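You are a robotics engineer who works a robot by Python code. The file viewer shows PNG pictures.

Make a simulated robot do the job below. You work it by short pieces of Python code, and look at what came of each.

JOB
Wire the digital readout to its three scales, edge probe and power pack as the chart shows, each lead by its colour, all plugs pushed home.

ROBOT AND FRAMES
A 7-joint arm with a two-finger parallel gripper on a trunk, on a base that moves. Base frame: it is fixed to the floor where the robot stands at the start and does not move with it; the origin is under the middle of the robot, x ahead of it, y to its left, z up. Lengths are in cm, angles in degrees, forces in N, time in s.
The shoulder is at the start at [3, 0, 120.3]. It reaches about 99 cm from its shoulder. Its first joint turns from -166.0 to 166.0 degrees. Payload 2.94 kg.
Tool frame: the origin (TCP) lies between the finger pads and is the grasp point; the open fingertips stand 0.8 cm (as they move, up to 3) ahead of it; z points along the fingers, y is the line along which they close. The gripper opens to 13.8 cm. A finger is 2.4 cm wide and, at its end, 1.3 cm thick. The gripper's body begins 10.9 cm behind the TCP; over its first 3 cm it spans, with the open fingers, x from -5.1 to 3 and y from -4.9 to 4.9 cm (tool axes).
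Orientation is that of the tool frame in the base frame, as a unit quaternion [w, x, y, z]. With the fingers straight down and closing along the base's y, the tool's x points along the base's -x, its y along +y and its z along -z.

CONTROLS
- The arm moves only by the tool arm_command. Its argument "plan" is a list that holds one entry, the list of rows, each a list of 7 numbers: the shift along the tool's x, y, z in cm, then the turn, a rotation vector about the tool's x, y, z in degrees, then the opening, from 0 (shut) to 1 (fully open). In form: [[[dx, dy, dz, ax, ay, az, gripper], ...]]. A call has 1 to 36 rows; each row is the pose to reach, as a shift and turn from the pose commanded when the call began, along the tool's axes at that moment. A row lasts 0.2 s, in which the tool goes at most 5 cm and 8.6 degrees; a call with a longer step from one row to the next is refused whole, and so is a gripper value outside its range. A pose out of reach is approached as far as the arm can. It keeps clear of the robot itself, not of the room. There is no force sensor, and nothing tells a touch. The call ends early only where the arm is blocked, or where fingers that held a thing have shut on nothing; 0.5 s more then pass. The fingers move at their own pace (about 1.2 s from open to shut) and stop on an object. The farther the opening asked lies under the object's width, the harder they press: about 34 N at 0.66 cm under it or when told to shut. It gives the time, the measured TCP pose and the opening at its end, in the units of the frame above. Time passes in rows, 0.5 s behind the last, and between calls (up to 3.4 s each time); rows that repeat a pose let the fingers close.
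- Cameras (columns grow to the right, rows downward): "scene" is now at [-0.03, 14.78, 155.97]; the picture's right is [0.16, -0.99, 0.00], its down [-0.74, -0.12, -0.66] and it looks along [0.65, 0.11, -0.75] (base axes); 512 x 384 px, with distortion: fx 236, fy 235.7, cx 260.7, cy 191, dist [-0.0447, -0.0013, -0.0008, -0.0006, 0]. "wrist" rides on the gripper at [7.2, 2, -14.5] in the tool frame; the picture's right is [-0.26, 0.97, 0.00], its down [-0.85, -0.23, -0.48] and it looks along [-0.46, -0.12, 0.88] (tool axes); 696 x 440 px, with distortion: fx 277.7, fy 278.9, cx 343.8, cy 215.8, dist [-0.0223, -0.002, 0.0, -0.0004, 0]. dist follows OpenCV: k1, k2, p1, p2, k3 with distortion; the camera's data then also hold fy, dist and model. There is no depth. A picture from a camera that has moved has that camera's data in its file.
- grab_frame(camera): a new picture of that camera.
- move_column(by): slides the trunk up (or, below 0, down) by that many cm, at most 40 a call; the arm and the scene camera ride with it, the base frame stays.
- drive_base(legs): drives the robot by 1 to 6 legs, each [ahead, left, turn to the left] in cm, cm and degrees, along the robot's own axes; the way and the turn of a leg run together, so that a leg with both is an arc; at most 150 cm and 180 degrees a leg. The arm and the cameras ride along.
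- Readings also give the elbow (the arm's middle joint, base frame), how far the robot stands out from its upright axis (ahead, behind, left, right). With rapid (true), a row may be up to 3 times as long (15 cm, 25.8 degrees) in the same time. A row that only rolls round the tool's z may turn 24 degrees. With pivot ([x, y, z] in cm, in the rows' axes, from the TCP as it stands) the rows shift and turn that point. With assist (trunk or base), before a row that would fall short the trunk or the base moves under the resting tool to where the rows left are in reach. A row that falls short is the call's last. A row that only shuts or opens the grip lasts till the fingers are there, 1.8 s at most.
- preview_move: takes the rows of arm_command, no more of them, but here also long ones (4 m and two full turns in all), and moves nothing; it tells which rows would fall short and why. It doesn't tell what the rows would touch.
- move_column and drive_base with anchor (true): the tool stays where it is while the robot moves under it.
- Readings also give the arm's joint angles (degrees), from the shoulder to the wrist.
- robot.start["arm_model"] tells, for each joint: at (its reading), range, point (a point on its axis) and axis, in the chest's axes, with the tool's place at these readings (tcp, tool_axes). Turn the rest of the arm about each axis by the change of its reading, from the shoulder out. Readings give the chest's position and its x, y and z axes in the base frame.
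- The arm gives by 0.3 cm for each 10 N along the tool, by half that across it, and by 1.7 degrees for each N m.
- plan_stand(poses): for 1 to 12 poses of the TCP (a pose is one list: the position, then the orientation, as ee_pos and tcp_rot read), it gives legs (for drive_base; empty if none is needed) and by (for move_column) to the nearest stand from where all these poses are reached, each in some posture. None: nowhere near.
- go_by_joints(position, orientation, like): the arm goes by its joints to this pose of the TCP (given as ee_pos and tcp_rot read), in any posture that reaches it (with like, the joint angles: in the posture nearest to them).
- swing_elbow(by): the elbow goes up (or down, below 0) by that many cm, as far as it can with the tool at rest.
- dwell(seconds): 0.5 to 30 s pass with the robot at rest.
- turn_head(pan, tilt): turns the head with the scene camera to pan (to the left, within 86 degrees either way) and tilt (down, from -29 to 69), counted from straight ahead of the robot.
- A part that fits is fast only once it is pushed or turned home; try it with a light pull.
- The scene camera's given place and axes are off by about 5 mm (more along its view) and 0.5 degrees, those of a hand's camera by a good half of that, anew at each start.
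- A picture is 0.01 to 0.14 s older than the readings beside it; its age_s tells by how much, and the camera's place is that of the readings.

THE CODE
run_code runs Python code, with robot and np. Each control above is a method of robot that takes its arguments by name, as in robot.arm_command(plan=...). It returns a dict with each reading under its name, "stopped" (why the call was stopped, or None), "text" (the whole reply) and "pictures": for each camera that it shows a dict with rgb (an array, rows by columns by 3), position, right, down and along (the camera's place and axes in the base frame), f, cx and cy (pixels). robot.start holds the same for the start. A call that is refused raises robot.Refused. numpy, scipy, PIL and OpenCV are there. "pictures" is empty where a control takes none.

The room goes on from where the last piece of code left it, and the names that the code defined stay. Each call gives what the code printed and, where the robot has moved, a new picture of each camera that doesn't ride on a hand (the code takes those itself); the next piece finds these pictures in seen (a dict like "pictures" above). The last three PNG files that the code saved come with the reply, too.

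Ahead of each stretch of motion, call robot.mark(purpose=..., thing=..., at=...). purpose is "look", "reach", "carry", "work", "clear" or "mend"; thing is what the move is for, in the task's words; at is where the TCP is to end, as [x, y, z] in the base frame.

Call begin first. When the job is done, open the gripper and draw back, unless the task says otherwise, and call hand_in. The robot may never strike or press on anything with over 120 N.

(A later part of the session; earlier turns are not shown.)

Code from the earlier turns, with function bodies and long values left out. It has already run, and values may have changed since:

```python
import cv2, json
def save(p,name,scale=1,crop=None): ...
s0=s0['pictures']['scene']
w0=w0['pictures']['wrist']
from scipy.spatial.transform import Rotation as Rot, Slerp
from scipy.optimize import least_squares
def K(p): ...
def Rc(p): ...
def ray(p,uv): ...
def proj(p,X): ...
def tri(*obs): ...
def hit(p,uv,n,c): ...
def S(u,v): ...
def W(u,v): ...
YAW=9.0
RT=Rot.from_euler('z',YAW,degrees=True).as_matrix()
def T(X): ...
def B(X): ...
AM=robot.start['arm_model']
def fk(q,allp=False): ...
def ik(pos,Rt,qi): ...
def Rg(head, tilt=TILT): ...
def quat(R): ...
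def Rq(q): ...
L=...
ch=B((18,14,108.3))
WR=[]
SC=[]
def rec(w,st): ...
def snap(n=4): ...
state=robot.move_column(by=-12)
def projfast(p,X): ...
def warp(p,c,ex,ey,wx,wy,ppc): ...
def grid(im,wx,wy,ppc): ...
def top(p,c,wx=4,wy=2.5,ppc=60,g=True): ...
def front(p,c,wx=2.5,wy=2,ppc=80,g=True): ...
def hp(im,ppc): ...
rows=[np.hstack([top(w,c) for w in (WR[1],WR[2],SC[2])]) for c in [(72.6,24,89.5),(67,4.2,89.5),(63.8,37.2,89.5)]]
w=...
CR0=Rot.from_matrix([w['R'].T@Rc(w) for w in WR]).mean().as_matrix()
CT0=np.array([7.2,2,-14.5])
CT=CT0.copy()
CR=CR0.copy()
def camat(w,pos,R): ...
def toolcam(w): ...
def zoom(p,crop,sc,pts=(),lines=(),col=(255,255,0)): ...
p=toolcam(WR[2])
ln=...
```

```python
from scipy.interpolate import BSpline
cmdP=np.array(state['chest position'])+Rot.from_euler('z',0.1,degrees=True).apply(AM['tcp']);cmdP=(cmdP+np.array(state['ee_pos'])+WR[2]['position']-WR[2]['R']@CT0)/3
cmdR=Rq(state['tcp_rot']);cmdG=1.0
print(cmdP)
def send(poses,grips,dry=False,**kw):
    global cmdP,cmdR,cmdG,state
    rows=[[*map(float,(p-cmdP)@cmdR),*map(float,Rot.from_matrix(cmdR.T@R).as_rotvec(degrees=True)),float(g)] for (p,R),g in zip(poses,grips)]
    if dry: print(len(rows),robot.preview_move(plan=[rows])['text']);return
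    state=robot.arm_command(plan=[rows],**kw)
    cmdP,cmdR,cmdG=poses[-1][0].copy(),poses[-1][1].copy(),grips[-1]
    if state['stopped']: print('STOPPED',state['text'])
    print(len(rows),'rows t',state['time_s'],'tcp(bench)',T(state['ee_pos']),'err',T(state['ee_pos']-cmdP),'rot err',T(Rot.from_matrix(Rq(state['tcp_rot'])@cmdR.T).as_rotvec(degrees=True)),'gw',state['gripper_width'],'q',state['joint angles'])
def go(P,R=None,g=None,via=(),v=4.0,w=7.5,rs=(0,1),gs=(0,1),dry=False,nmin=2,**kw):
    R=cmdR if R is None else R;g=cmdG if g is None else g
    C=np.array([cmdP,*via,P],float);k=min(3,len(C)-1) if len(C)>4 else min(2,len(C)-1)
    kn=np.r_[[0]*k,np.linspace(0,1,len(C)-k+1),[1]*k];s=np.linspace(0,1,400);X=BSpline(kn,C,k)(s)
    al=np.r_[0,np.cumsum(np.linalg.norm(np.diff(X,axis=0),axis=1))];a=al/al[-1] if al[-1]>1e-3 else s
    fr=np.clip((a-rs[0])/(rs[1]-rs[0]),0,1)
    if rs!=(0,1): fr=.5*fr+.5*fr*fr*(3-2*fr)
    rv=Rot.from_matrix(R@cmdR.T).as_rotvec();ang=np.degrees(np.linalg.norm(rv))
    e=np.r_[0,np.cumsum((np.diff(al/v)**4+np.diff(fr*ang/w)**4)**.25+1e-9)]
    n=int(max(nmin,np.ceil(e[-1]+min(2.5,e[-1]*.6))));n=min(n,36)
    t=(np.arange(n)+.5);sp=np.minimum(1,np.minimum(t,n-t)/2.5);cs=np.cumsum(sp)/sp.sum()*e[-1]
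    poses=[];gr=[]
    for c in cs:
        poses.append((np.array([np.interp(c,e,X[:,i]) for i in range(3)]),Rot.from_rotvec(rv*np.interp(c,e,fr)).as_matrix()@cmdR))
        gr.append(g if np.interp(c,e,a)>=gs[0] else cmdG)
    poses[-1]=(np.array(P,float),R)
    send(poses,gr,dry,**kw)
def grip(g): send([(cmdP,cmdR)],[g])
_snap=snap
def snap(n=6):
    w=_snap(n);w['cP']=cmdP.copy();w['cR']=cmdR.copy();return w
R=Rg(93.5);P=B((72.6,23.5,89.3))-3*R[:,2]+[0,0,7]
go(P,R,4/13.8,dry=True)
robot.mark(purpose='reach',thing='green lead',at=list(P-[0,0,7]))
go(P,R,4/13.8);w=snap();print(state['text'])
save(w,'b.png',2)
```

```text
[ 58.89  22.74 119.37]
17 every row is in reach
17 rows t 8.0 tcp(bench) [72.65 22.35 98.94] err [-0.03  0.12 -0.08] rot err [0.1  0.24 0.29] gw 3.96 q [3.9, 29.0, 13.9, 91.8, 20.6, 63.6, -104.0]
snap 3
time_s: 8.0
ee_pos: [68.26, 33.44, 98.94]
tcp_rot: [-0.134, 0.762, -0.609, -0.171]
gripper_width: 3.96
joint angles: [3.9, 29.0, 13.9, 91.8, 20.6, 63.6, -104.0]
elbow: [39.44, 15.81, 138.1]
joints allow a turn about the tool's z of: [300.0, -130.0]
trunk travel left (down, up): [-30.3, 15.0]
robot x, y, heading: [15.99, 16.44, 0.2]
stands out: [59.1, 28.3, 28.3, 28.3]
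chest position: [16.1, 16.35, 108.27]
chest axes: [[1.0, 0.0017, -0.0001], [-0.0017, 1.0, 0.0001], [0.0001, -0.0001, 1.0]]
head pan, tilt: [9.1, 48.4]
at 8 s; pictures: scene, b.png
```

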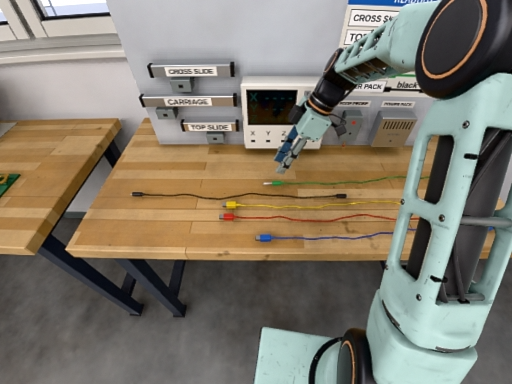

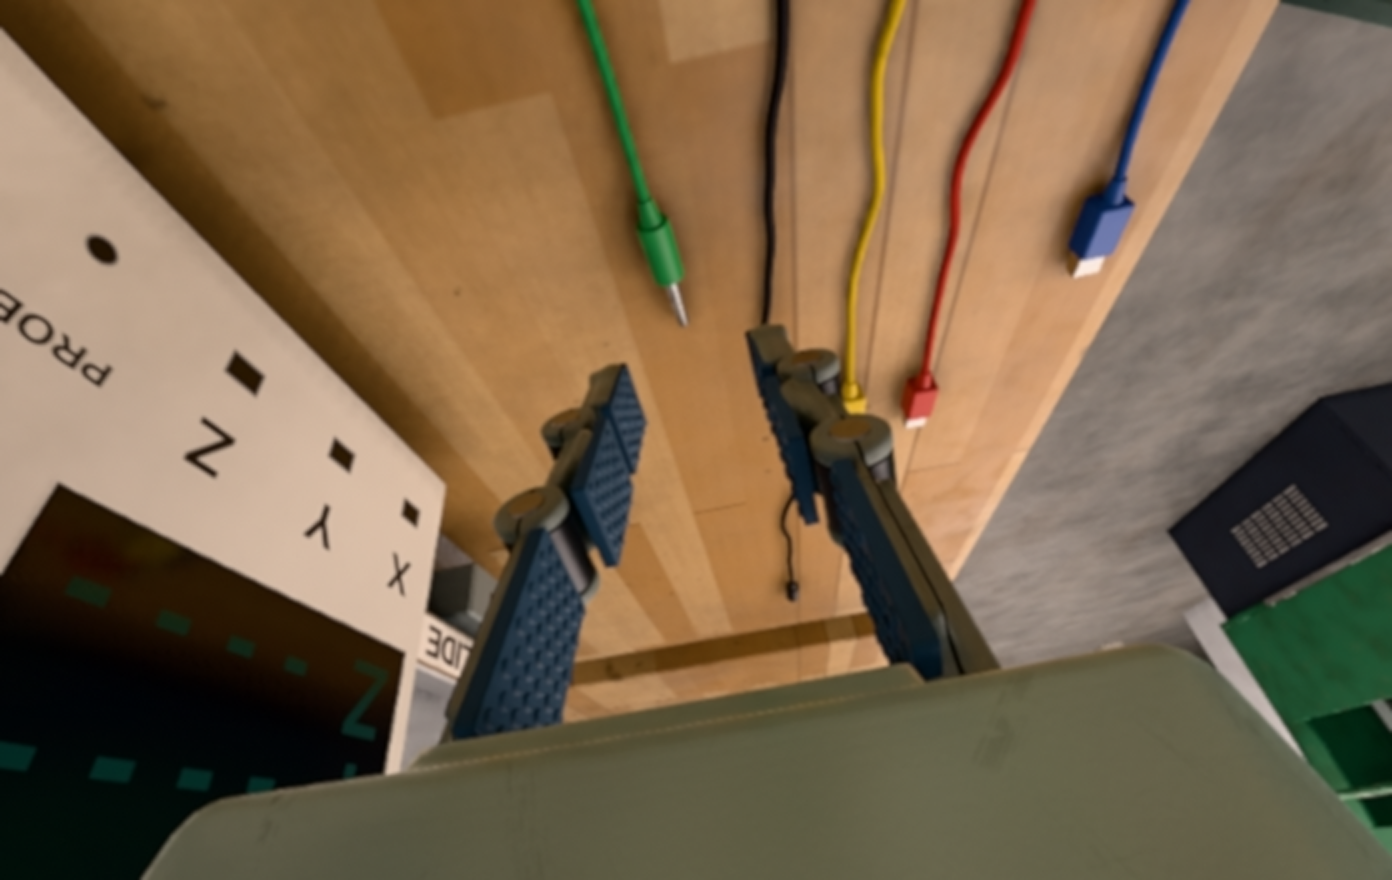

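```python
def pose0(w):
    R=Rot.from_matrix([w['R'],Rc(w)@CR0.T]).mean(weights=[1,2]).as_matrix()
    return (w['tcp']+w['position']-R@CT0)/2,R
POSE={}
def pose(i): return POSE.get(i%len(WR)) or pose0(WR[i])
def cam(i): return camat(WR[i],*pose(i))
ZT=88.6
def woodmask(im):
    h=cv2.cvtColor(im,cv2.COLOR_RGB2HSV);return ((h[...,0]>=10)&(h[...,0]<=19)&(h[...,1]>85)&(h[...,1]<200)&(h[...,2]>80)).astype(np.uint8)
PPC=10;OC=np.array([69.,14.]);OW=(60,21)
def ortho(i):
    p=cam(i);im=top(p,(*OC,ZT),*OW,PPC,False);m=woodmask(im)
    yy,xx=np.mgrid[:im.shape[0],:im.shape[1]];G=B(np.stack([OC[0]+OW[1]-yy/PPC,OC[1]+OW[0]-xx/PPC,0*xx+ZT],-1))
    d=np.linalg.norm(G-p['position'],axis=-1);res=d*d/(p['position'][2]-ZT)/278
    m[res>0.3]=0
    g=np.log(cv2.cvtColor(im,cv2.COLOR_RGB2GRAY).astype(np.float32)+10);mf=m.astype(np.float32)
    g=cv2.GaussianBlur(g,(0,0),1.3)-cv2.GaussianBlur(g*mf,(0,0),6)/(cv2.GaussianBlur(mf,(0,0),6)+1e-4)
    return g,cv2.erode(m,np.ones((31,31),np.uint8)),p
def o2w(x,y): return B((OC[0]+OW[1]-y/PPC,OC[1]+OW[0]-x/PPC,ZT))
def tracks(ids,sr=9):
    O={i:ortho(i) for i in ids};TR=[];used=np.ones_like(O[ids[0]][1]);h=11
    for i in ids[::-1]:
        g,m,p=O[i];ev=cv2.cornerMinEigenVal(g,15)
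        c=cv2.goodFeaturesToTrack(g,60,0.02,15,mask=m*used,blockSize=15)
        if c is None: continue
        for x,y in c[:,0].astype(int):
            if min(x,y)<h+sr or y>=g.shape[0]-h-sr or x>=g.shape[1]-h-sr: continue
            t=g[y-h:y+h+1,x-h:x+h+1];ob=[(i,projfast(p,o2w(x,y)))]
            for j in ids:
                if j==i or not O[j][1][y,x]: continue
                r=cv2.matchTemplate(O[j][0][y-h-sr:y+h+sr+1,x-h-sr:x+h+sr+1],t,cv2.TM_CCOEFF_NORMED)
                b,a=np.unravel_index(r.argmax(),r.shape)
                if r.max()<.85 or min(a,b)==0 or max(a,b)==2*sr: continue
                cx=2*r[b,a]-r[b,a-1]-r[b,a+1];cy=2*r[b,a]-r[b-1,a]-r[b+1,a]
                if min(cx,cy)<0.02: continue
                ob.append((j,projfast(O[j][2],o2w(x+a-sr+.5*(r[b,a+1]-r[b,a-1])/cx,y+b-sr+.5*(r[b+1,a]-r[b-1,a])/cy))))
            if len(ob)>1: TR.append((o2w(x,y),ob));cv2.circle(used,(int(x),int(y)),10,0,-1)
    return TR
SOCK={'X':(86.9,31.15,95.2),'Y':(86.9,26,95.2),'Z':(86.9,20.85,95.2),'PROBE':(86.9,15.7,95.2),'POWER':(86.9,10.6,95.2),'probe':(87.4,-1.7,98.2),'pack':(87,-16.3,95.6),'top':(88,44.3,95.2),'cross':(88,51.6,113.8),'carr':(88,59,104.7)}
def sockpix(p,c,show=False,thr=.62):
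    ppc=30;im=front(p,c,1.5,1.5,ppc,False);g=cv2.GaussianBlur(cv2.cvtColor(im,cv2.COLOR_RGB2GRAY).astype(np.float32),(0,0),1)
    bg=np.median(g[15:-15,12:-12][[0,-1]]);sub=g[20:-20,20:-20];y,x=np.array(np.unravel_index(sub.argmin(),sub.shape))+20
    if g[y,x]>bg*.8: return None
    n,lab=cv2.connectedComponents((g<g[y,x]+thr*(bg-g[y,x])).astype(np.uint8));m=lab==lab[y,x]
    if m[0].any() or m[-1].any() or m[:,0].any() or m[:,-1].any(): return None
    yy,xx=np.nonzero(m);X=np.array([c[0],c[1]+1.5-xx.mean()/ppc,c[2]+1.5-yy.mean()/ppc])
    if show: print(X,'size',(np.ptp(xx)+1)/ppc,(np.ptp(yy)+1)/ppc)
    return projfast(p,B(X))
TR=tracks([0,1,2,3]);print(len(TR),[sum(any(j==i for j,_ in ob) for _,ob in TR) for i in range(4)])
SO={}
for k,c in SOCK.items():
    for i in range(4):
        print(k,i,end=' ');uv=sockpix(cam(i),c,True)
        if uv is None: print()
        else: SO[k,i]=uv
save(np.vstack([np.hstack([front(cam(i),c,1.5,1.5,45) for c in SOCK.values()]) for i in range(4)]),'a.png')
p=toolcam(WR[3]);ln=[]
for s in(-1,1):
    c=[(1.2,s*2,3),(-1.2,s*2,3),(-1.2,s*2,0),(1.2,s*2,0)];ln+=[(c[i],c[(i+1)%4]) for i in range(4)]+[((1.2,s*2,3),(1.2,s*3.3,3))]
save(zoom(p,(280,150,410,240),10,lines=ln),'b.png')
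```

```text
66 [20, 65, 61, 25]
X 0 
X 1 
X 2 [86.9  31.32 95.88] size 0.6 1.1
X 3 
Y 0 
Y 1 [86.9  25.97 95.62] size 1.3666666666666667 1.0666666666666667
Y 2 [86.9  26.05 95.18] size 1.3333333333333333 0.9666666666666667
Y 3 [86.9  25.38 94.91] size 1.2666666666666666 0.9333333333333333
Z 0 [86.9  20.82 95.16] size 1.3666666666666667 1.0333333333333334
Z 1 [86.9  20.93 95.57] size 1.3333333333333333 1.1333333333333333
Z 2 [86.9  21.   95.14] size 1.3333333333333333 0.9666666666666667
Z 3 [86.9  20.47 94.87] size 1.3333333333333333 0.9666666666666667
PROBE 0 [86.9  15.73 95.11] size 0.8333333333333334 0.9333333333333333
PROBE 1 [86.9  15.88 95.51] size 0.8 1.0666666666666667
PROBE 2 [86.9  15.97 95.08] size 0.7666666666666667 0.8333333333333334
PROBE 3 [86.9  15.54 94.82] size 0.7666666666666667 0.7666666666666667
POWER 0 [86.9  10.64 95.05] size 0.7666666666666667 0.9
POWER 1 [86.9  10.8  95.45] size 0.7666666666666667 1.1
POWER 2 [86.9  10.9  95.04] size 0.7 0.8
POWER 3 
probe 0 [87.4  -1.69 98.22] size 0.8333333333333334 0.9333333333333333
probe 1 [87.4  -1.05 98.96] size 0.8666666666666667 1.0333333333333334
probe 2 [87.4  -0.92 98.27] size 0.7666666666666667 0.8333333333333334
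probe 3 
pack 0 [ 87.   -16.23  95.59] size 0.7666666666666667 0.9333333333333333
pack 1 [ 87.   -15.51  96.24] size 0.9333333333333333 1.1
pack 2 [ 87.   -15.36  95.71] size 0.8333333333333334 0.8666666666666667
pack 3 
top 0 
top 1 
top 2 
top 3 
cross 0 
cross 1 
cross 2 
cross 3 
carr 0 
carr 1 
carr 2 
carr 3
at 8 s; pictures: a.png, b.png
```

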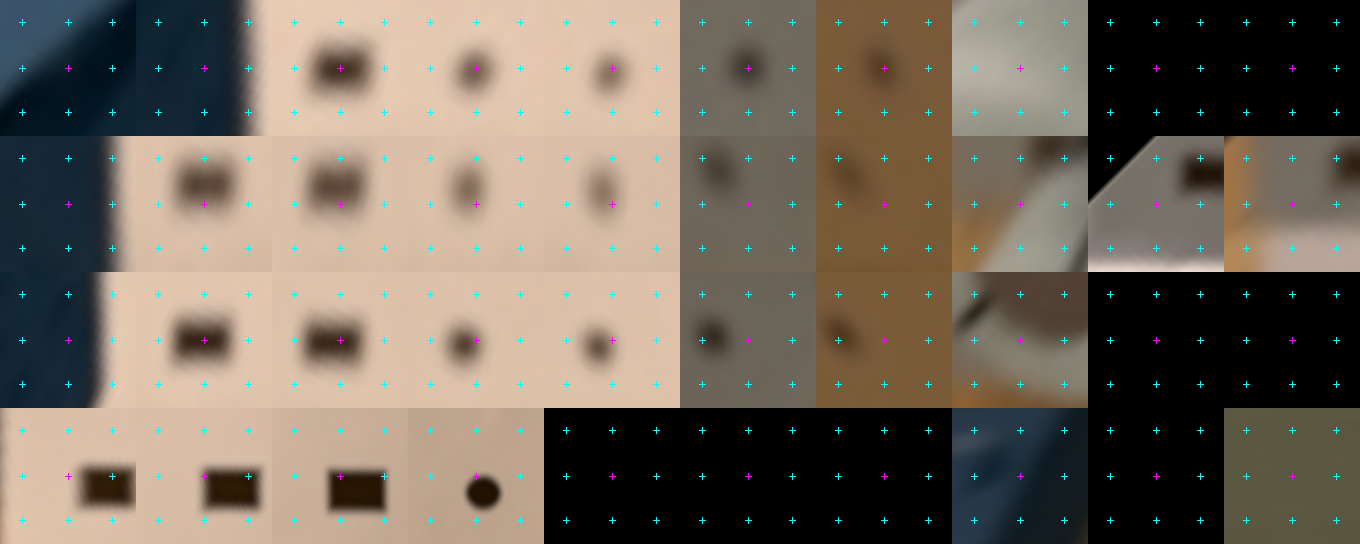

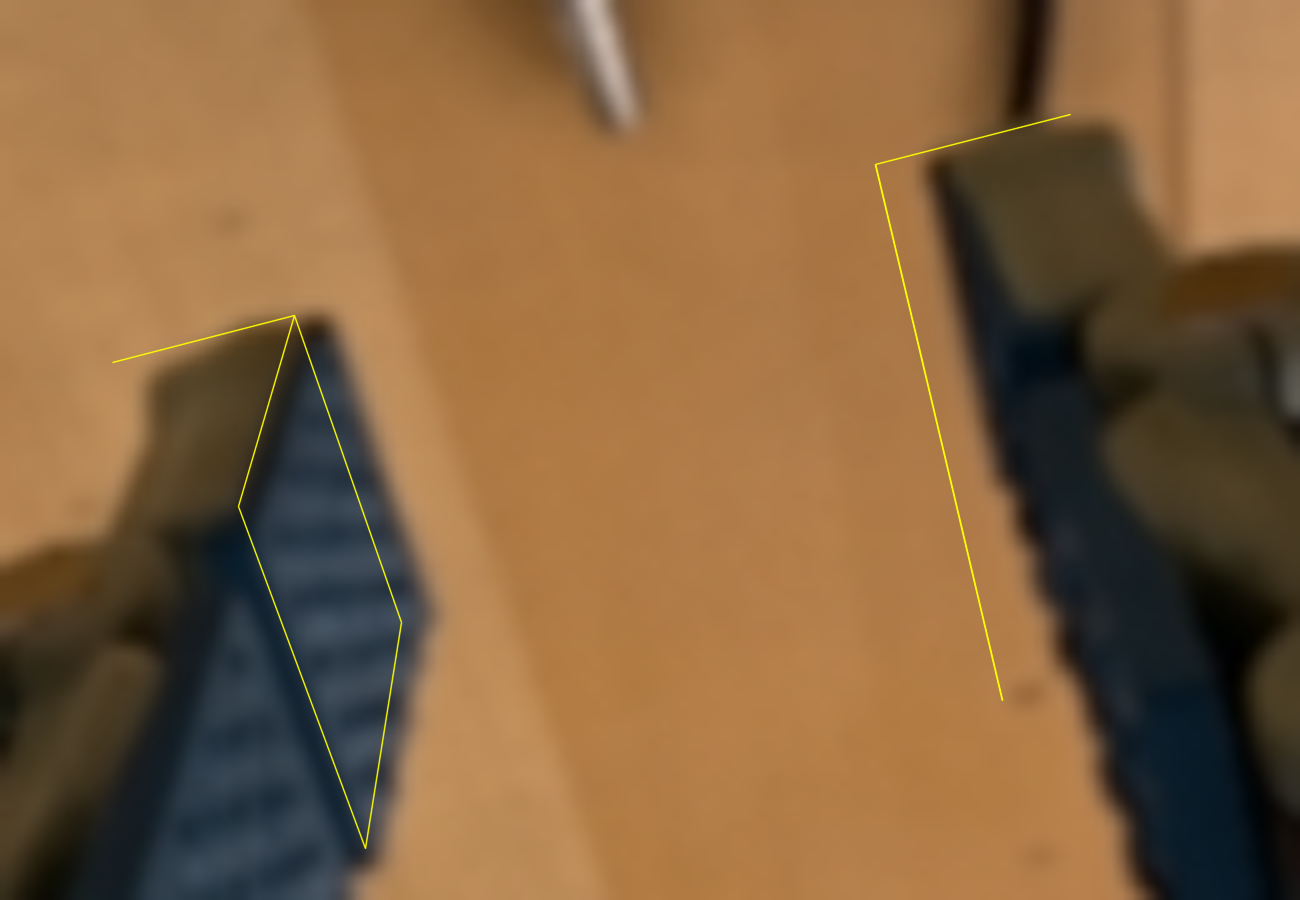

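```python
SO.pop(('X',2),None)
SO['X',3]=sockpix(cam(3),(86.9,30.3,94.95),True)
FING=[((1,-1,6.9,0),(234.75,213.35)),((-1,-1,6.9,0),(250.35,243.75)),((1,1,6.9,0),(460.85,156.35)),((-1,1,6.9,0),(463.55,193.05)),((1,-1,1.99,1),(312.65,180.85)),((-1,-1,1.99,1),(323.35,210.55)),((1,1,1.99,1),(372.05,165.75))]
RO=['X','Y','Z','PROBE','POWER']
def ba(TR,SO,fing=True,apply=True):
    global CT,CR,ZT,FY
    ids=sorted({j for _,ob in TR for j,_ in ob}|{i for _,i in SO});ix={i:n for n,i in enumerate(ids)};P0={i:pose0(WR[i]) for i in ids}
    names=[k for k in SOCK if k not in RO and any(k==a for a,_ in SO)]
    x0=np.r_[np.zeros(6),ZT,86.9,20.85,95.1,5.1,0, 1.2,0,.8,3.,np.zeros(6*len(ids)),np.ravel([SOCK[k] for k in names])]
    oi=np.array([ix[j] for _,ob in TR for j,_ in ob]);ot=np.array([n for n,(_,ob) in enumerate(TR) for _ in ob]);ouv=np.array([uv for _,ob in TR for _,uv in ob])
    nn=cv2.undistortPoints(ouv[:,None],K(w0),w0['dist'])[:,0];nn=np.c_[nn,np.ones(len(nn))]
    def unpack(x):
        ct=CT0+x[:3];cr=Rot.from_rotvec(x[3:6],degrees=True).as_matrix()@CR0
        d=x[16:16+6*len(ids)].reshape(-1,6);ps={i:(P0[i][0]+d[n,:3],Rot.from_rotvec(d[n,3:],degrees=True).as_matrix()@P0[i][1]) for n,i in enumerate(ids)}
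        so={k:np.array([x[7]-np.sin(np.radians(x[11]))*x[10]*(2-n),x[8]+x[10]*(2-n),x[9]]) for n,k in enumerate(RO)}
        so.update(dict(zip(names,x[16+6*len(ids):].reshape(-1,3))));return ct,cr,d,ps,so
    def mk(pos,R,ct,cr):
        p=dict(w0);p['position']=pos+R@ct;p['right'],p['down'],p['along']=(R@cr).T;return p
    def f(x,v=False):
        ct,cr,d,ps,so=unpack(x);cs={i:mk(*ps[i],ct,cr) for i in ids}
        O=np.array([cs[i]['position'] for i in ids])[oi];M=np.array([ps[i][1]@cr for i in ids])[oi];D=np.einsum('nij,nj->ni',M,nn)
        X=O+D*((x[6]-O[:,2])/D[:,2])[:,None];dist=np.linalg.norm(X-O,axis=1);sg=np.hypot(.03,.3*dist**1.5/np.sqrt(O[:,2]-x[6])/278);wt=1/sg**2
        m=np.stack([np.bincount(ot,X[:,k]*wt)/np.bincount(ot,wt) for k in(0,1)],1);r1=((X[:,:2]-m[ot])/sg[:,None]).ravel();r1=np.sign(r1)*np.sqrt(3*np.log1p(r1**2/3))
        r2=np.array([projfast(cs[i],B(so[k]))-uv for (k,i),uv in SO.items()])
        tc=mk(np.zeros(3),np.eye(3),ct,cr);r3=np.array([projfast(tc,np.array([a*x[12],b*(c+x[13]),x[14+e]]))-uv for (a,b,c,e),uv in FING])
        sd=np.array([[.06,.06,.06,.04,.04,.04] if i not in LOOSE else [.3,.3,.1,.08,.08,.3] for i in ids])
        if v: print('table rms',r1.std().round(2),'sock rms px',r2.std().round(2),'max',np.abs(r2).max().round(2),'fing',r3.ravel())
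        return np.r_[r1,r2.ravel()/.25,r3.ravel()/(.5 if fing else 500),x[:3]/.3,x[3:6]/.3,(d/sd).ravel(),(x[12:16]-[1.2,0,.8,3])/[.06,.06,.08,.15],(x[16+6*len(ids):]-x0[16+6*len(ids):])/2]
    r=least_squares(f,x0);x=r.x;f(x,True);sd=np.sqrt(np.diag(np.linalg.inv(r.jac.T@r.jac)));ct,cr,d,ps,so=unpack(x)
    print('cam',x[:6],'+-',sd[:6]);print('ZT,u,v,z,pitch,yaw',x[6:12],'+-',sd[6:12],'fing',x[12:16]);print({k:v.round(2).tolist() for k,v in so.items()});print('pose dev rms',np.sqrt((d**2).mean(0)),'first',d[0],'last',d[-1])
    if apply:
        CT,CR,ZT,FY=ct,cr,x[6],x[11];POSE.update(ps);SOCK.update(so)
LOOSE={0}
ba(TR,SO,False,False);ba(TR,SO)
TR=tracks([0,1,2,3],5);print(len(TR));ba(TR,SO)
save(np.vstack([np.hstack([top(cam(i),(72.6,24,ZT+.7),5,2,70) for i in (2,3)]),np.hstack([top(cam(i),(52.9,27.5,ZT+1.3),5,2,70) for i in (2,3)])]),'a.png')
```

```text
[86.9  30.26 94.95] size 1.2666666666666666 0.9333333333333333
table rms 0.36 sock rms px 0.05 max 0.1 fing [-0.96  0.44 -0.56  0.82 -3.93  0.23 -3.58  1.08 -1.05  0.37 -1.09  1.25 -2.78  0.35]
cam [ 0.07 -0.15 -0.04 -0.07 -0.02  0.2 ] +- [0.12 0.11 0.28 0.1  0.08 0.23]
ZT,u,v,z,pitch,yaw [87.94 87.82 20.91 94.11  5.2  -0.7 ] +- [0.31 0.12 0.14 0.3  0.02 0.24] fing [1.2 0.  0.8 3. ]
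{'X': [87.94, 31.32, 94.11], 'Y': [87.88, 26.12, 94.11], 'Z': [87.82, 20.91, 94.11], 'PROBE': [87.75, 15.71, 94.11], 'POWER': [87.69, 10.51, 94.11], 'probe': [89.0, -2.1, 96.5], 'pack': [88.23, -17.02, 94.11]}
pose dev rms [0.02 0.03 0.06 0.01 0.02 0.01] first [-0.04 -0.01 -0.09 -0.02  0.04  0.01] last [-0.    0.01 -0.02 -0.    0.01 -0.01]
table rms 0.36 sock rms px 0.05 max 0.1 fing [ 0.03  0.24 -0.04  0.03 -0.21 -0.05 -0.32  0.02  0.21 -0.01 -0.25  0.21  0.14 -0.3 ]
cam [ 0.07 -0.35 -0.04 -0.2  -0.09 -0.  ] +- [0.04 0.04 0.08 0.08 0.07 0.12]
ZT,u,v,z,pitch,yaw [87.9  87.93 20.96 94.09  5.21 -0.55] +- [0.12 0.08 0.08 0.11 0.02 0.15] fing [1.17 0.05 0.76 3.  ]
{'X': [88.03, 31.39, 94.09], 'Y': [87.98, 26.18, 94.09], 'Z': [87.93, 20.96, 94.09], 'PROBE': [87.88, 15.75, 94.09], 'POWER': [87.83, 10.54, 94.09], 'probe': [89.15, -2.08, 96.5], 'pack': [88.43, -17.01, 94.07]}
pose dev rms [0.02 0.04 0.08 0.02 0.03 0.01] first [ 0.02 -0.04 -0.13 -0.04  0.05  0.01] last [-0.04 -0.05 -0.03 -0.01  0.01 -0.01]
74
table rms 0.31 sock rms px 0.04 max 0.09 fing [ 0.03  0.22 -0.04  0.01 -0.2  -0.02 -0.33  0.05  0.21 -0.01 -0.25  0.21  0.16 -0.29]
cam [ 0.07 -0.35 -0.04 -0.19 -0.1  -0.01] +- [0.04 0.04 0.08 0.09 0.07 0.12]
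ZT,u,v,z,pitch,yaw [87.88 87.94 20.97 94.08  5.22 -0.55] +- [0.12 0.09 0.08 0.11 0.02 0.15] fing [1.17 0.05 0.76 3.  ]
{'X': [88.04, 31.4, 94.08], 'Y': [87.99, 26.19, 94.08], 'Z': [87.94, 20.97, 94.08], 'PROBE': [87.89, 15.75, 94.08], 'POWER': [87.84, 10.54, 94.08], 'probe': [89.19, -2.09, 96.46], 'pack': [88.48, -17.04, 94.03]}
pose dev rms [0.02 0.05 0.08 0.02 0.02 0.01] first [ 0.01 -0.06 -0.13 -0.04  0.04  0.  ] last [-0.03 -0.05 -0.03 -0.01  0.01 -0.01]
at 8 s; pictures: a.png
```

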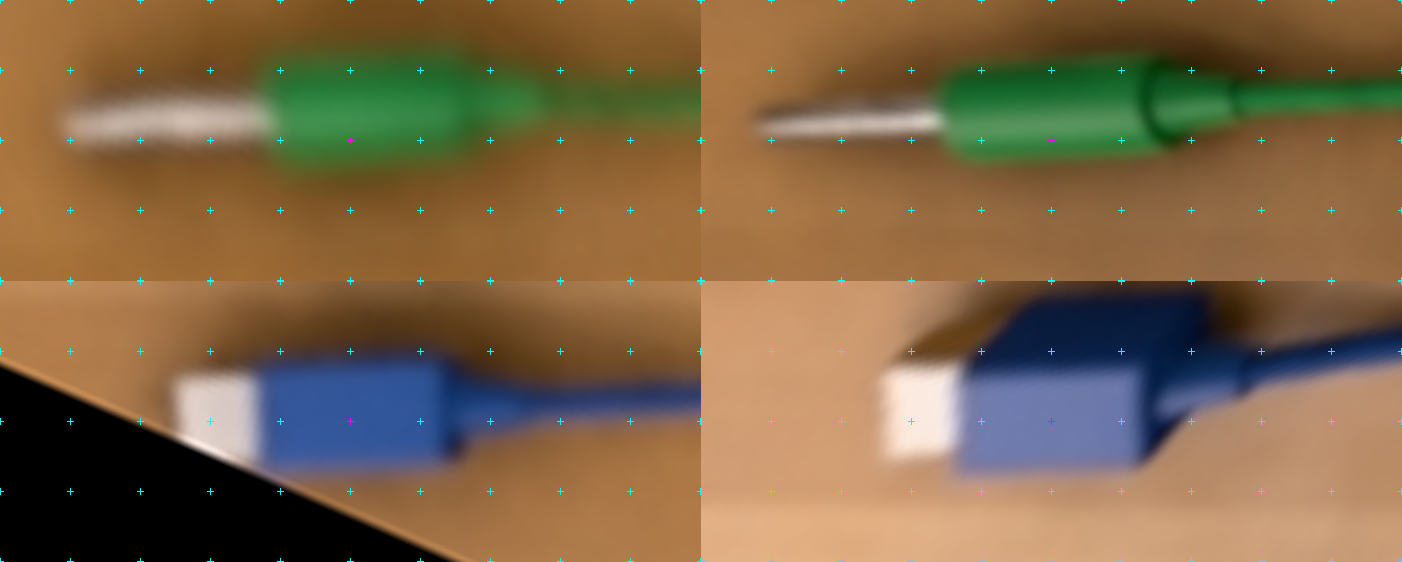

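```python
DIM={'green':dict(L=2.8,W=1.36,H=1.36,rnd=True,tl=2.9,tw=.635,th=.635),'black':dict(L=2.8,W=1.15,H=1.15,rnd=True,tl=.95,tw=.55,th=.55)}
for c in('red','yellow','blue'): DIM[c]=dict(L=2.65,W=1.55,H=1.2,rnd=False,tl=1.15,tw=1.2,th=.85)
def sect(x,w,h,rnd):
    if rnd: a=np.linspace(0,2*np.pi,24,endpoint=False);return np.c_[0*a+x,w/2*np.cos(a),h/2*np.sin(a)]
    return np.array([[x,w/2,h/2],[x,-w/2,h/2],[x,-w/2,-h/2],[x,w/2,-h/2]])
def parts(d): return [np.r_[sect(0,d['W'],d['H'],d['rnd']),sect(-d['L'],d['W'],d['H'],d['rnd'])],np.r_[sect(-d['L'],.9,.9,True),sect(-d['L']-1.15,.58,.58,True)],np.r_[sect(0,d['tw'],d['th'],d['rnd']),sect(d['tl'],d['tw'],d['th'],d['rnd'])]]
def Rh(head,pitch=0): return Rot.from_euler('ZY',[YAW+head,-pitch],degrees=True).as_matrix()
def colscore(im,col):
    f=im.astype(np.float32);r,g,b=f[...,0],f[...,1],f[...,2];s=r+g+b+15
    if col=='green': return np.clip(((g-r)/s+.08)/.3,0,1)
    if col=='blue': return np.clip(((b-r)/s+.18)/.4,0,1)
    if col=='red': return np.clip(((r-g)/s-.2)/.2,0,1)
    if col=='yellow': return np.clip((((g-b)/(r-b+8))-.58)/.16,0,1)*np.clip(((r-b)/s-.2)/.1,0,1)
    if col=='black': return np.clip((45-(r-b))/35,0,1)*np.clip((330-s)/100,0,1)
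def overlay(p,col,O,R,sc=9,hw=(40,45),extra=(),ctr=None):
    d=DIM[col];c=projfast(p,O+R@[-.5,0,0] if ctr is None else ctr).round().astype(int);c=np.clip(c,hw,(696-hw[0],440-hw[1]));crop=(c[0]-hw[0],c[1]-hw[1],c[0]+hw[0],c[1]+hw[1]);im=zoom(p,crop,sc,pts=extra)
    raw=zoom(p,crop,sc)
    for X in parts(d):
        uv=(projfast(p,O+X@R.T)-crop[:2]+.5)*sc-.5;n=len(uv)//2;q=(uv*16).astype(np.int32)
        cv2.polylines(im,[cv2.convexHull(q)],True,(255,255,255),1,cv2.LINE_AA,4)
        if n==4: cv2.polylines(im,[q[[0,1,5,4]]],True,(0,255,255),1,cv2.LINE_AA,4)
        cv2.polylines(im,[q[n:]],True,(0,255,255),1,cv2.LINE_AA,4)
    return np.hstack([raw[::-1,::-1],im[::-1,::-1]])
def sdpoly(uv,G):
    h=cv2.convexHull(uv.astype(np.float32),returnPoints=False)[:,0];h=uv[h];e=np.roll(h,-1,0)-h;n=np.c_[e[:,1],-e[:,0]];n/=np.linalg.norm(n,axis=1)[:,None]+1e-9
    if ((h.mean(0)-h[0])@n[0])>0: n=-n
    return (G@n.T-(h*n).sum(1)).max(-1)
def fitplug(col,cams,u,v,head,free=False):
    d0=DIM[col];D=[]
    for p in cams:
        O=B((u,v,ZT+d0['H']/2));R=Rh(head);uv=projfast(p,O+np.r_[parts(d0)[0],parts(d0)[1]]@R.T);lo=np.maximum(uv.min(0)-10,0).astype(int);hi=np.minimum(uv.max(0)+10,p['rgb'].shape[1::-1]).astype(int)
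        yy,xx=np.mgrid[lo[1]:hi[1],lo[0]:hi[0]];D.append((p,np.stack([xx,yy],-1).astype(float),colscore(p['rgb'][lo[1]:hi[1],lo[0]:hi[0]],col)))
    def f(x,s):
        d=dict(d0)
        if free: d.update(L=x[3],W=x[4],H=x[4] if d['rnd'] else x[5])
        O=B((x[0],x[1],ZT+d['H']/2));R=Rh(x[2]);res=[]
        cab=np.r_[sect(-d['L'],.4,.4,True),sect(-d['L']-3,.4,.4,True)]
        for p,G,m in D:
            sd=np.min([sdpoly(projfast(p,O+X@R.T),G) for X in parts(d)[:2]+[cab]],0);res.append((.5-.5*np.tanh(sd/s)-m).ravel())
        return np.concatenate(res)
    x=np.array([u,v,head]+([d0['L'],d0['W'],d0['H']] if free else []),float)
    for s in(3,1.): r=least_squares(f,x,args=(s,),diff_step=None,x_scale=[1,1,20]+[1]*(len(x)-3));x=r.x
    print(col,'fit',x,'rms',r.fun.std().round(3));return x
x=fitplug('green',[cam(2),cam(3)],72.9,25.2,92.6,True)
xb=fitplug('blue',[cam(1),cam(2),cam(3)],52.9,28.8,92,True)
xr=fitplug('red',[cam(1),cam(2),cam(3)],60,39.5,90,True)
xk=fitplug('black',[cam(1),cam(2)],67.5,2.4,-90,True)
save(np.vstack([overlay(cam(3),'green',B((*x[:2],ZT+.68)),Rh(x[2]),9,(35,36)),overlay(cam(3),'blue',B((*xb[:2],ZT+.6)),Rh(xb[2]),9,(35,30))]),'a.png')
```

```text
green fit [72.99 25.08 93.08  2.74  1.39  1.36] rms 0.057
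blue fit [52.87 28.85 93.43  2.63  1.48  1.31] rms 0.115
red fit [59.87 39.19 89.85  2.54  1.53  1.11] rms 0.088
black fit [ 67.66   2.93 -90.27  -0.24   0.86   1.15] rms 0.074
at 8 s; pictures: a.png
```

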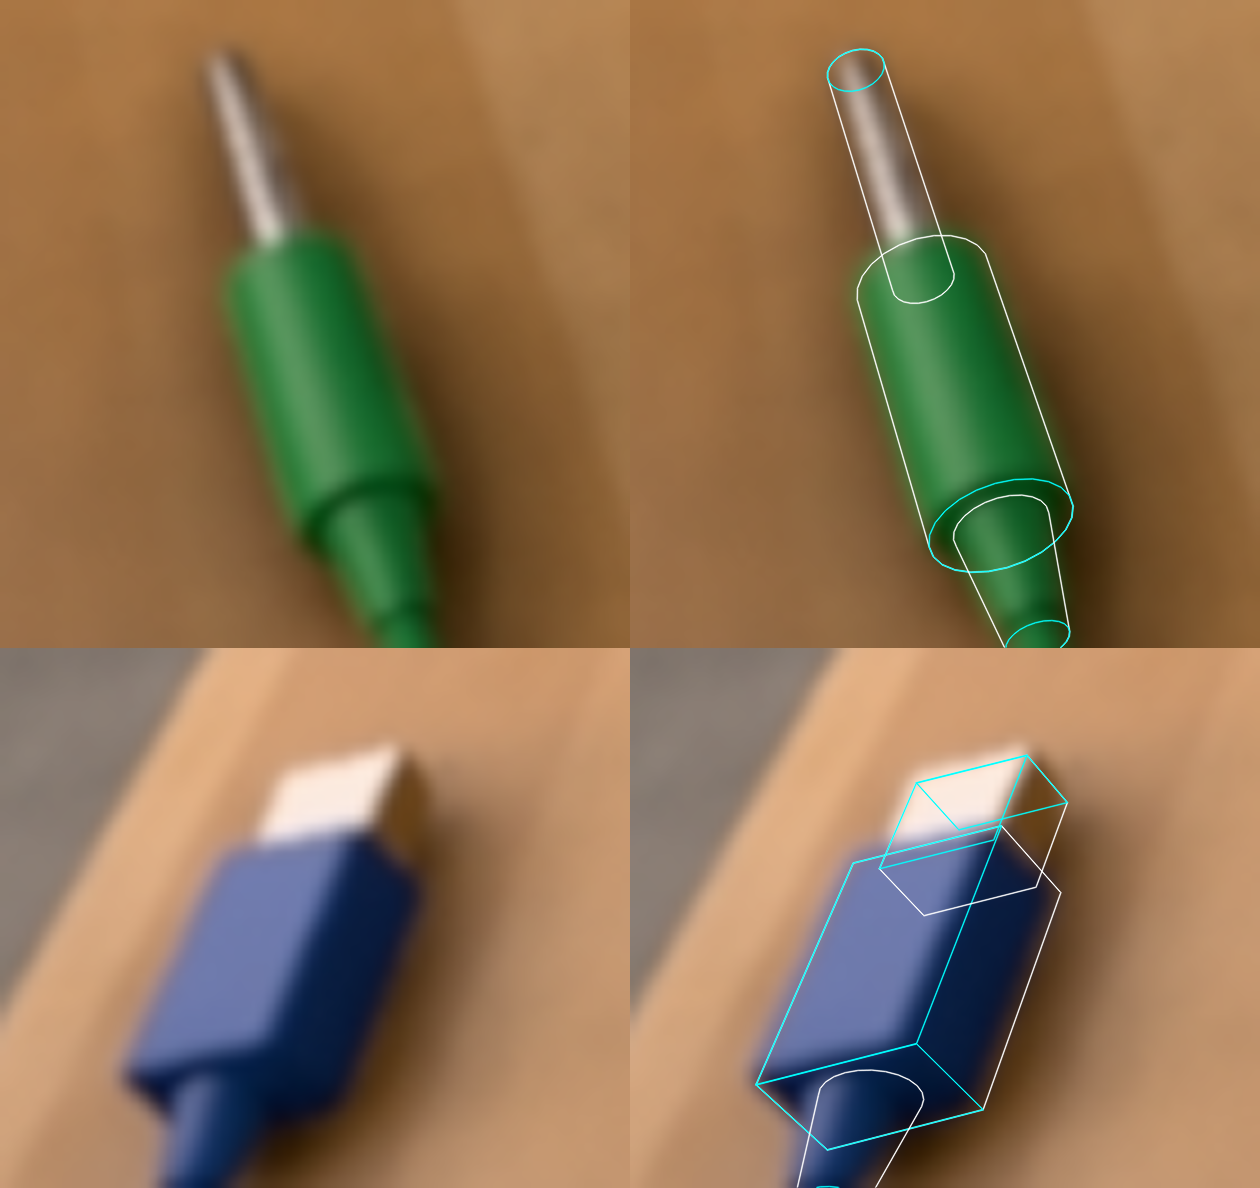

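```python
DIM['green'].update(L=2.75,W=1.38,H=1.38)
def graspPose(x,back=2.6,clr=.2):
    R=Rg(x[2]);corner=B((x[0],x[1],ZT+clr))-back*Rh(x[2])[:,0];return corner-R@[1.2,0,3.02],R
P,R=graspPose(x);robot.mark(purpose='reach',thing='green lead',at=list(P))
go(P,R,3.4/13.8,v=3);w=snap()
x=fitplug('green',[cam(-1)],*x[:3])
O=B((*x[:2],ZT+.69));pp,RR=pose(-1);print('plug in tool',(O-pp)@RR,Rh(x[2])[:,0]@RR,'corner h',(pp+RR@[1.2,0,3.02])[2]-ZT)
save(overlay(cam(-1),'green',O,Rh(x[2]),6,(60,60)),'a.png')
```

```text
5 rows t 9.4 tcp(bench) [73.07 22.32 91.27] err [-0.07  0.03 -0.05] rot err [ 0.19 -0.29  0.07] gw 3.36 q [4.4, 35.6, 14.5, 95.4, 21.0, 53.6, -107.7]
snap 4
green fit [73.05 25.23 93.11] rms 0.087
plug in tool [-1.42  0.01  3.69] [-0.9  -0.    0.43] corner h 0.17762308498915047
at 9 s; pictures: scene, a.png
```

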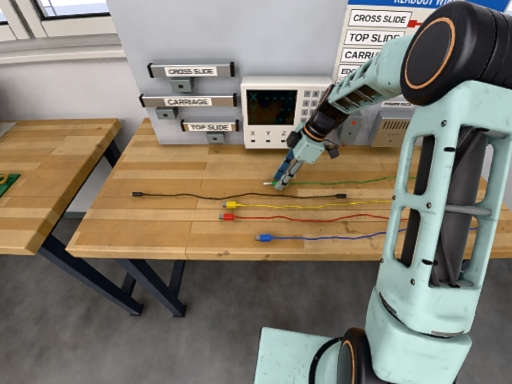

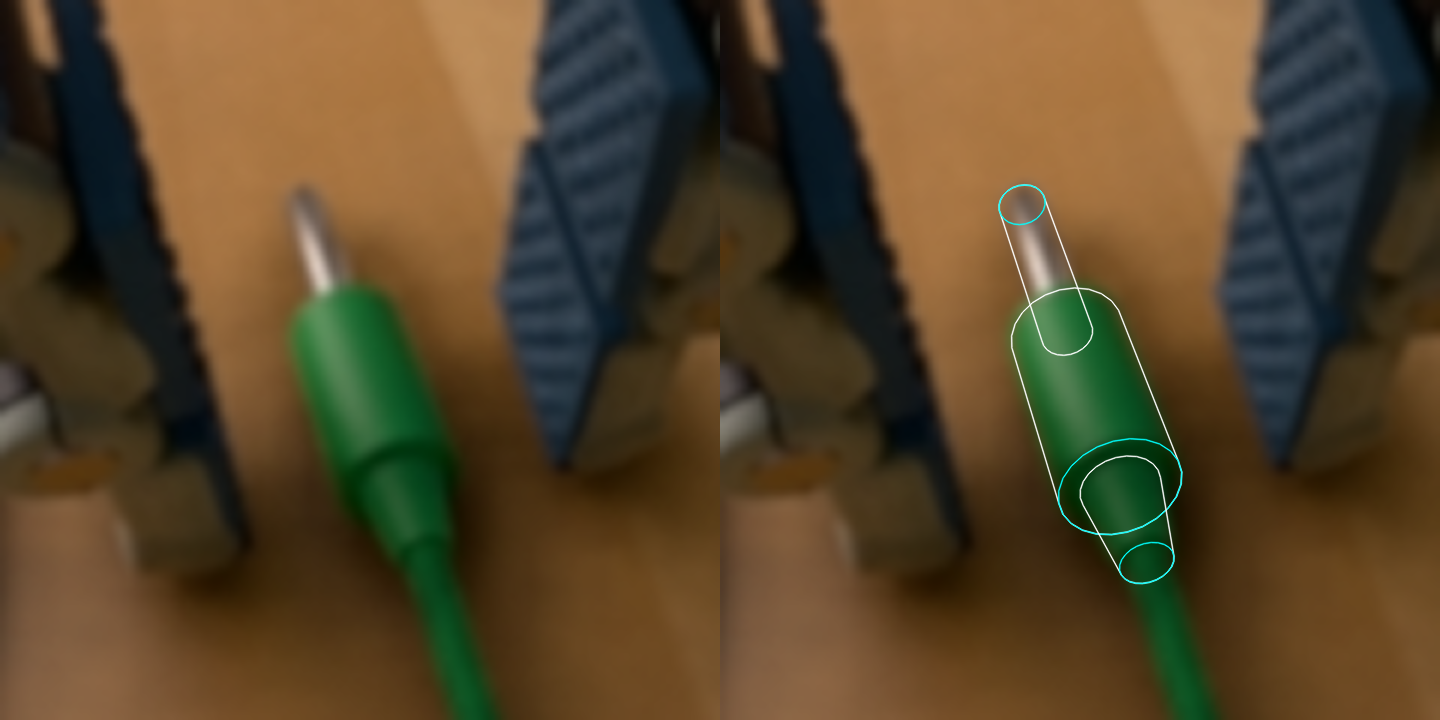

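```python
HO=(O-pp)@RR;HO[1]=0;HR=RR.T@Rh(x[2])
grip(0.0);w=snap()
im1=overlay(toolcam(w),'green',HO,HR,6,(60,45))
def tcpfor(Ob,head,pitch=0):
    R=Rh(head,pitch)@HR.T;return B(Ob)-R@HO,R
def front_of(k,gap): return np.array(SOCK[k])-gap*np.array([np.cos(np.radians(FY)),np.sin(np.radians(FY)),0])
P,R=tcpfor(front_of('PROBE',2.9+1.5),FY);robot.mark(purpose='carry',thing='green lead',at=list(P))
go(P,R,via=[cmdP+[0,0,5],P-B((4,0,0))],rs=(.1,.95));w=snap()
pp,RR=pose(-1)
save(np.vstack([im1,overlay(cam(-1),'green',pp+RR@HO,RR@HR,6,(60,60),extra=[B(SOCK['PROBE'])])]),'a.png');save(w['rgb'][::-1,::-1],'b.png',2)
```

```text
1 rows t 10.2 tcp(bench) [73.06 22.34 91.27] err [-0.08  0.04 -0.05] rot err [ 0.19 -0.29  0.07] gw 1.41 q [4.4, 35.6, 14.5, 95.4, 21.0, 53.6, -107.7]
snap 5
16 rows t 13.8 tcp(bench) [80.52 16.09 96.87] err [-0.12  0.26  0.06] rot err [0.18 0.04 0.23] gw 1.41 q [-28.6, 25.2, -20.5, 103.2, 15.0, 28.5, -8.3]
snap 6
at 14 s; pictures: scene, a.png, b.png
```

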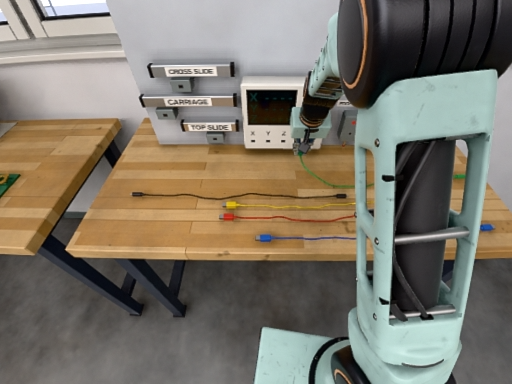

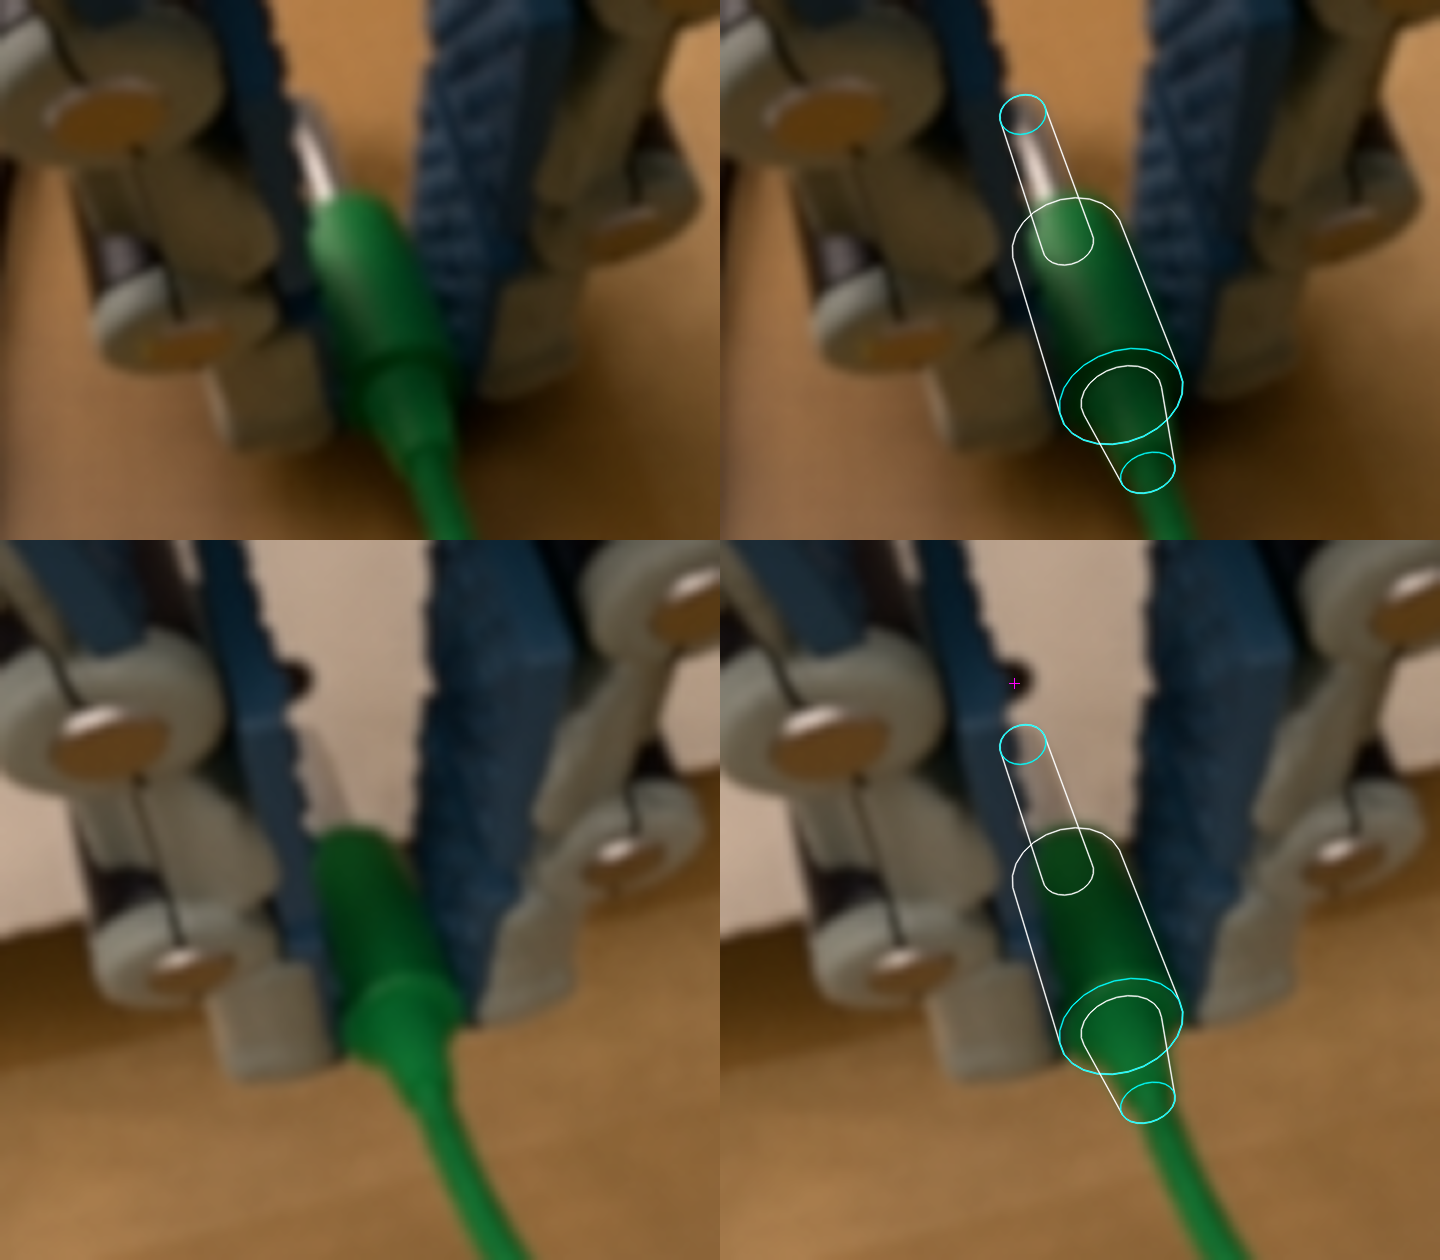

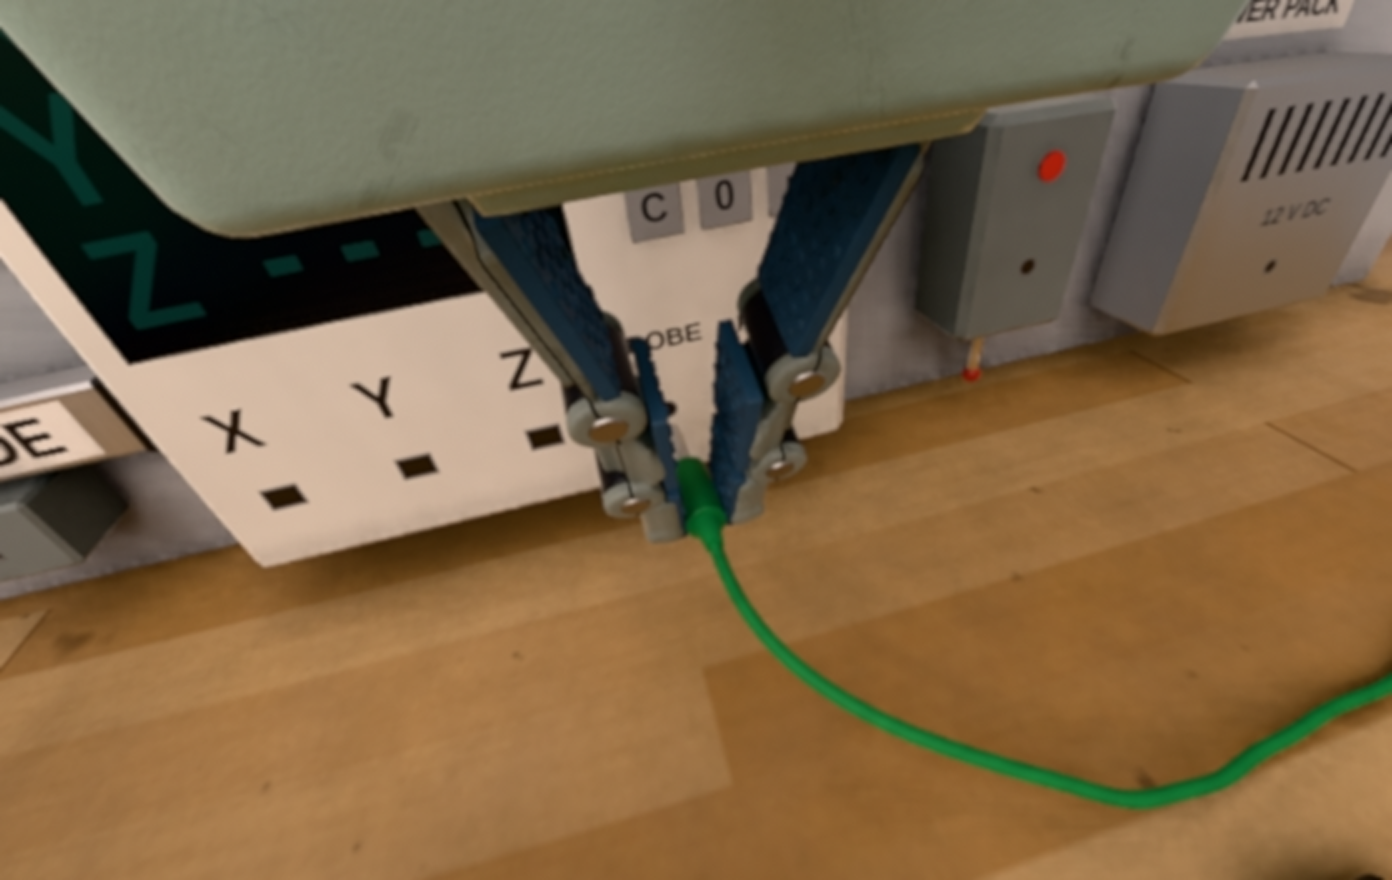

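```python
def addso(i,keys):
    i%=len(WR)
    for k in keys:
        print(k,end=' ');uv=sockpix(cam(i),SOCK[k],True)
        if uv is not None: SO[k,i]=uv
        else: print('none')
addso(6,['X','Y','Z','probe','pack']);addso(4,['X','Y','Z','PROBE'])
TR=tracks([0,1,2,3,4,6],5);print(len(TR),[sum(any(j==i for j,_ in ob) for _,ob in TR) for i in range(7)]);ba(TR,SO)
def report(k,col,i=-1):
    pp,RR=pose(i);O=pp+RR@HO;R=RR@HR;tip=T(O+R[:,0]*DIM[col]['tl']);e=(tip-SOCK[k])@Rot.from_euler('z',FY,degrees=True).as_matrix()
    print('tip-socket',e,'body gap',round(-(e[0]-DIM[col]['tl']),2),'yaw,pitchdown,roll',Rot.from_matrix(Rh(FY).T@R).as_euler('ZYX',degrees=True));return e
x=fitplug('green',[cam(2),cam(3),cam(4)],*x[:3],True);x=fitplug('green',[cam(4)],*x[:3]);pp,RR=pose(4);print(HO,(B((*x[:2],ZT+.69))-pp)@RR,HR[:,0],Rh(x[2])[:,0]@RR)
report('PROBE','green')
for i in (3,4,6): print(T(pose(i)[0]-WR[i]['cP']),T(pose0(WR[i])[0]-WR[i]['cP']))
```

```text
X [88.04 31.63 94.11] size 1.3666666666666667 0.9666666666666667
Y [87.99 26.35 94.11] size 1.3666666666666667 1.0
Z [87.94 21.1  94.11] size 1.3666666666666667 1.0
probe [89.19 -2.01 96.46] size 0.7333333333333333 0.7
pack [ 88.48 -16.83  94.  ] size 0.7 0.6333333333333333
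X [88.04 31.41 94.18] size 1.3333333333333333 0.9666666666666667
Y [87.99 26.2  94.18] size 1.3333333333333333 1.0
Z [87.94 21.   94.17] size 1.3666666666666667 1.0333333333333334
PROBE none
115 [24, 78, 78, 49, 39, 0, 47]
table rms 0.36 sock rms px 0.07 max 0.25 fing [-0.17  0.06 -0.27 -0.11 -0.21  0.07 -0.38  0.15  0.22 -0.05 -0.28  0.21  0.   -0.2 ]
cam [ 0.05 -0.36  0.01 -0.19 -0.09 -0.09] +- [0.03 0.03 0.06 0.06 0.05 0.09]
ZT,u,v,z,pitch,yaw [87.9  87.91 21.05 94.1   5.22 -0.46] +- [0.08 0.05 0.05 0.07 0.01 0.12] fing [1.17 0.04 0.78 3.  ]
{'X': [88.0, 31.48, 94.1], 'Y': [87.96, 26.26, 94.1], 'Z': [87.91, 21.05, 94.1], 'PROBE': [87.87, 15.83, 94.1], 'POWER': [87.83, 10.61, 94.1], 'probe': [89.25, -2.0, 96.41], 'pack': [88.66, -17.01, 93.88]}
pose dev rms [0.06 0.05 0.06 0.01 0.02 0.02] first [ 0.07 -0.02 -0.11 -0.02  0.05 -0.01] last [ 0.07 -0.03 -0.04  0.    0.   -0.04]
green fit [72.96 25.14 93.25  2.77  1.38  1.38] rms 0.082
green fit [72.96 25.12 93.27] rms 0.094
[-1.42  0.    3.69] [-1.4   0.03  3.63] [-0.9  -0.    0.43] [-0.91  0.    0.43]
tip-socket [-1.48  0.05 -0.06] body gap 4.38 yaw,pitchdown,roll [-0.02  0.07  0.12]
[-0.03  0.14  0.03] [0.02 0.16 0.02]
[-0.02  0.02 -0.04] [ 0.07  0.08 -0.02]
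[ 0.    0.11 -0.03] [-0.06  0.15  0.02]
at 14 s; pictures: none, as the robot has not moved
```

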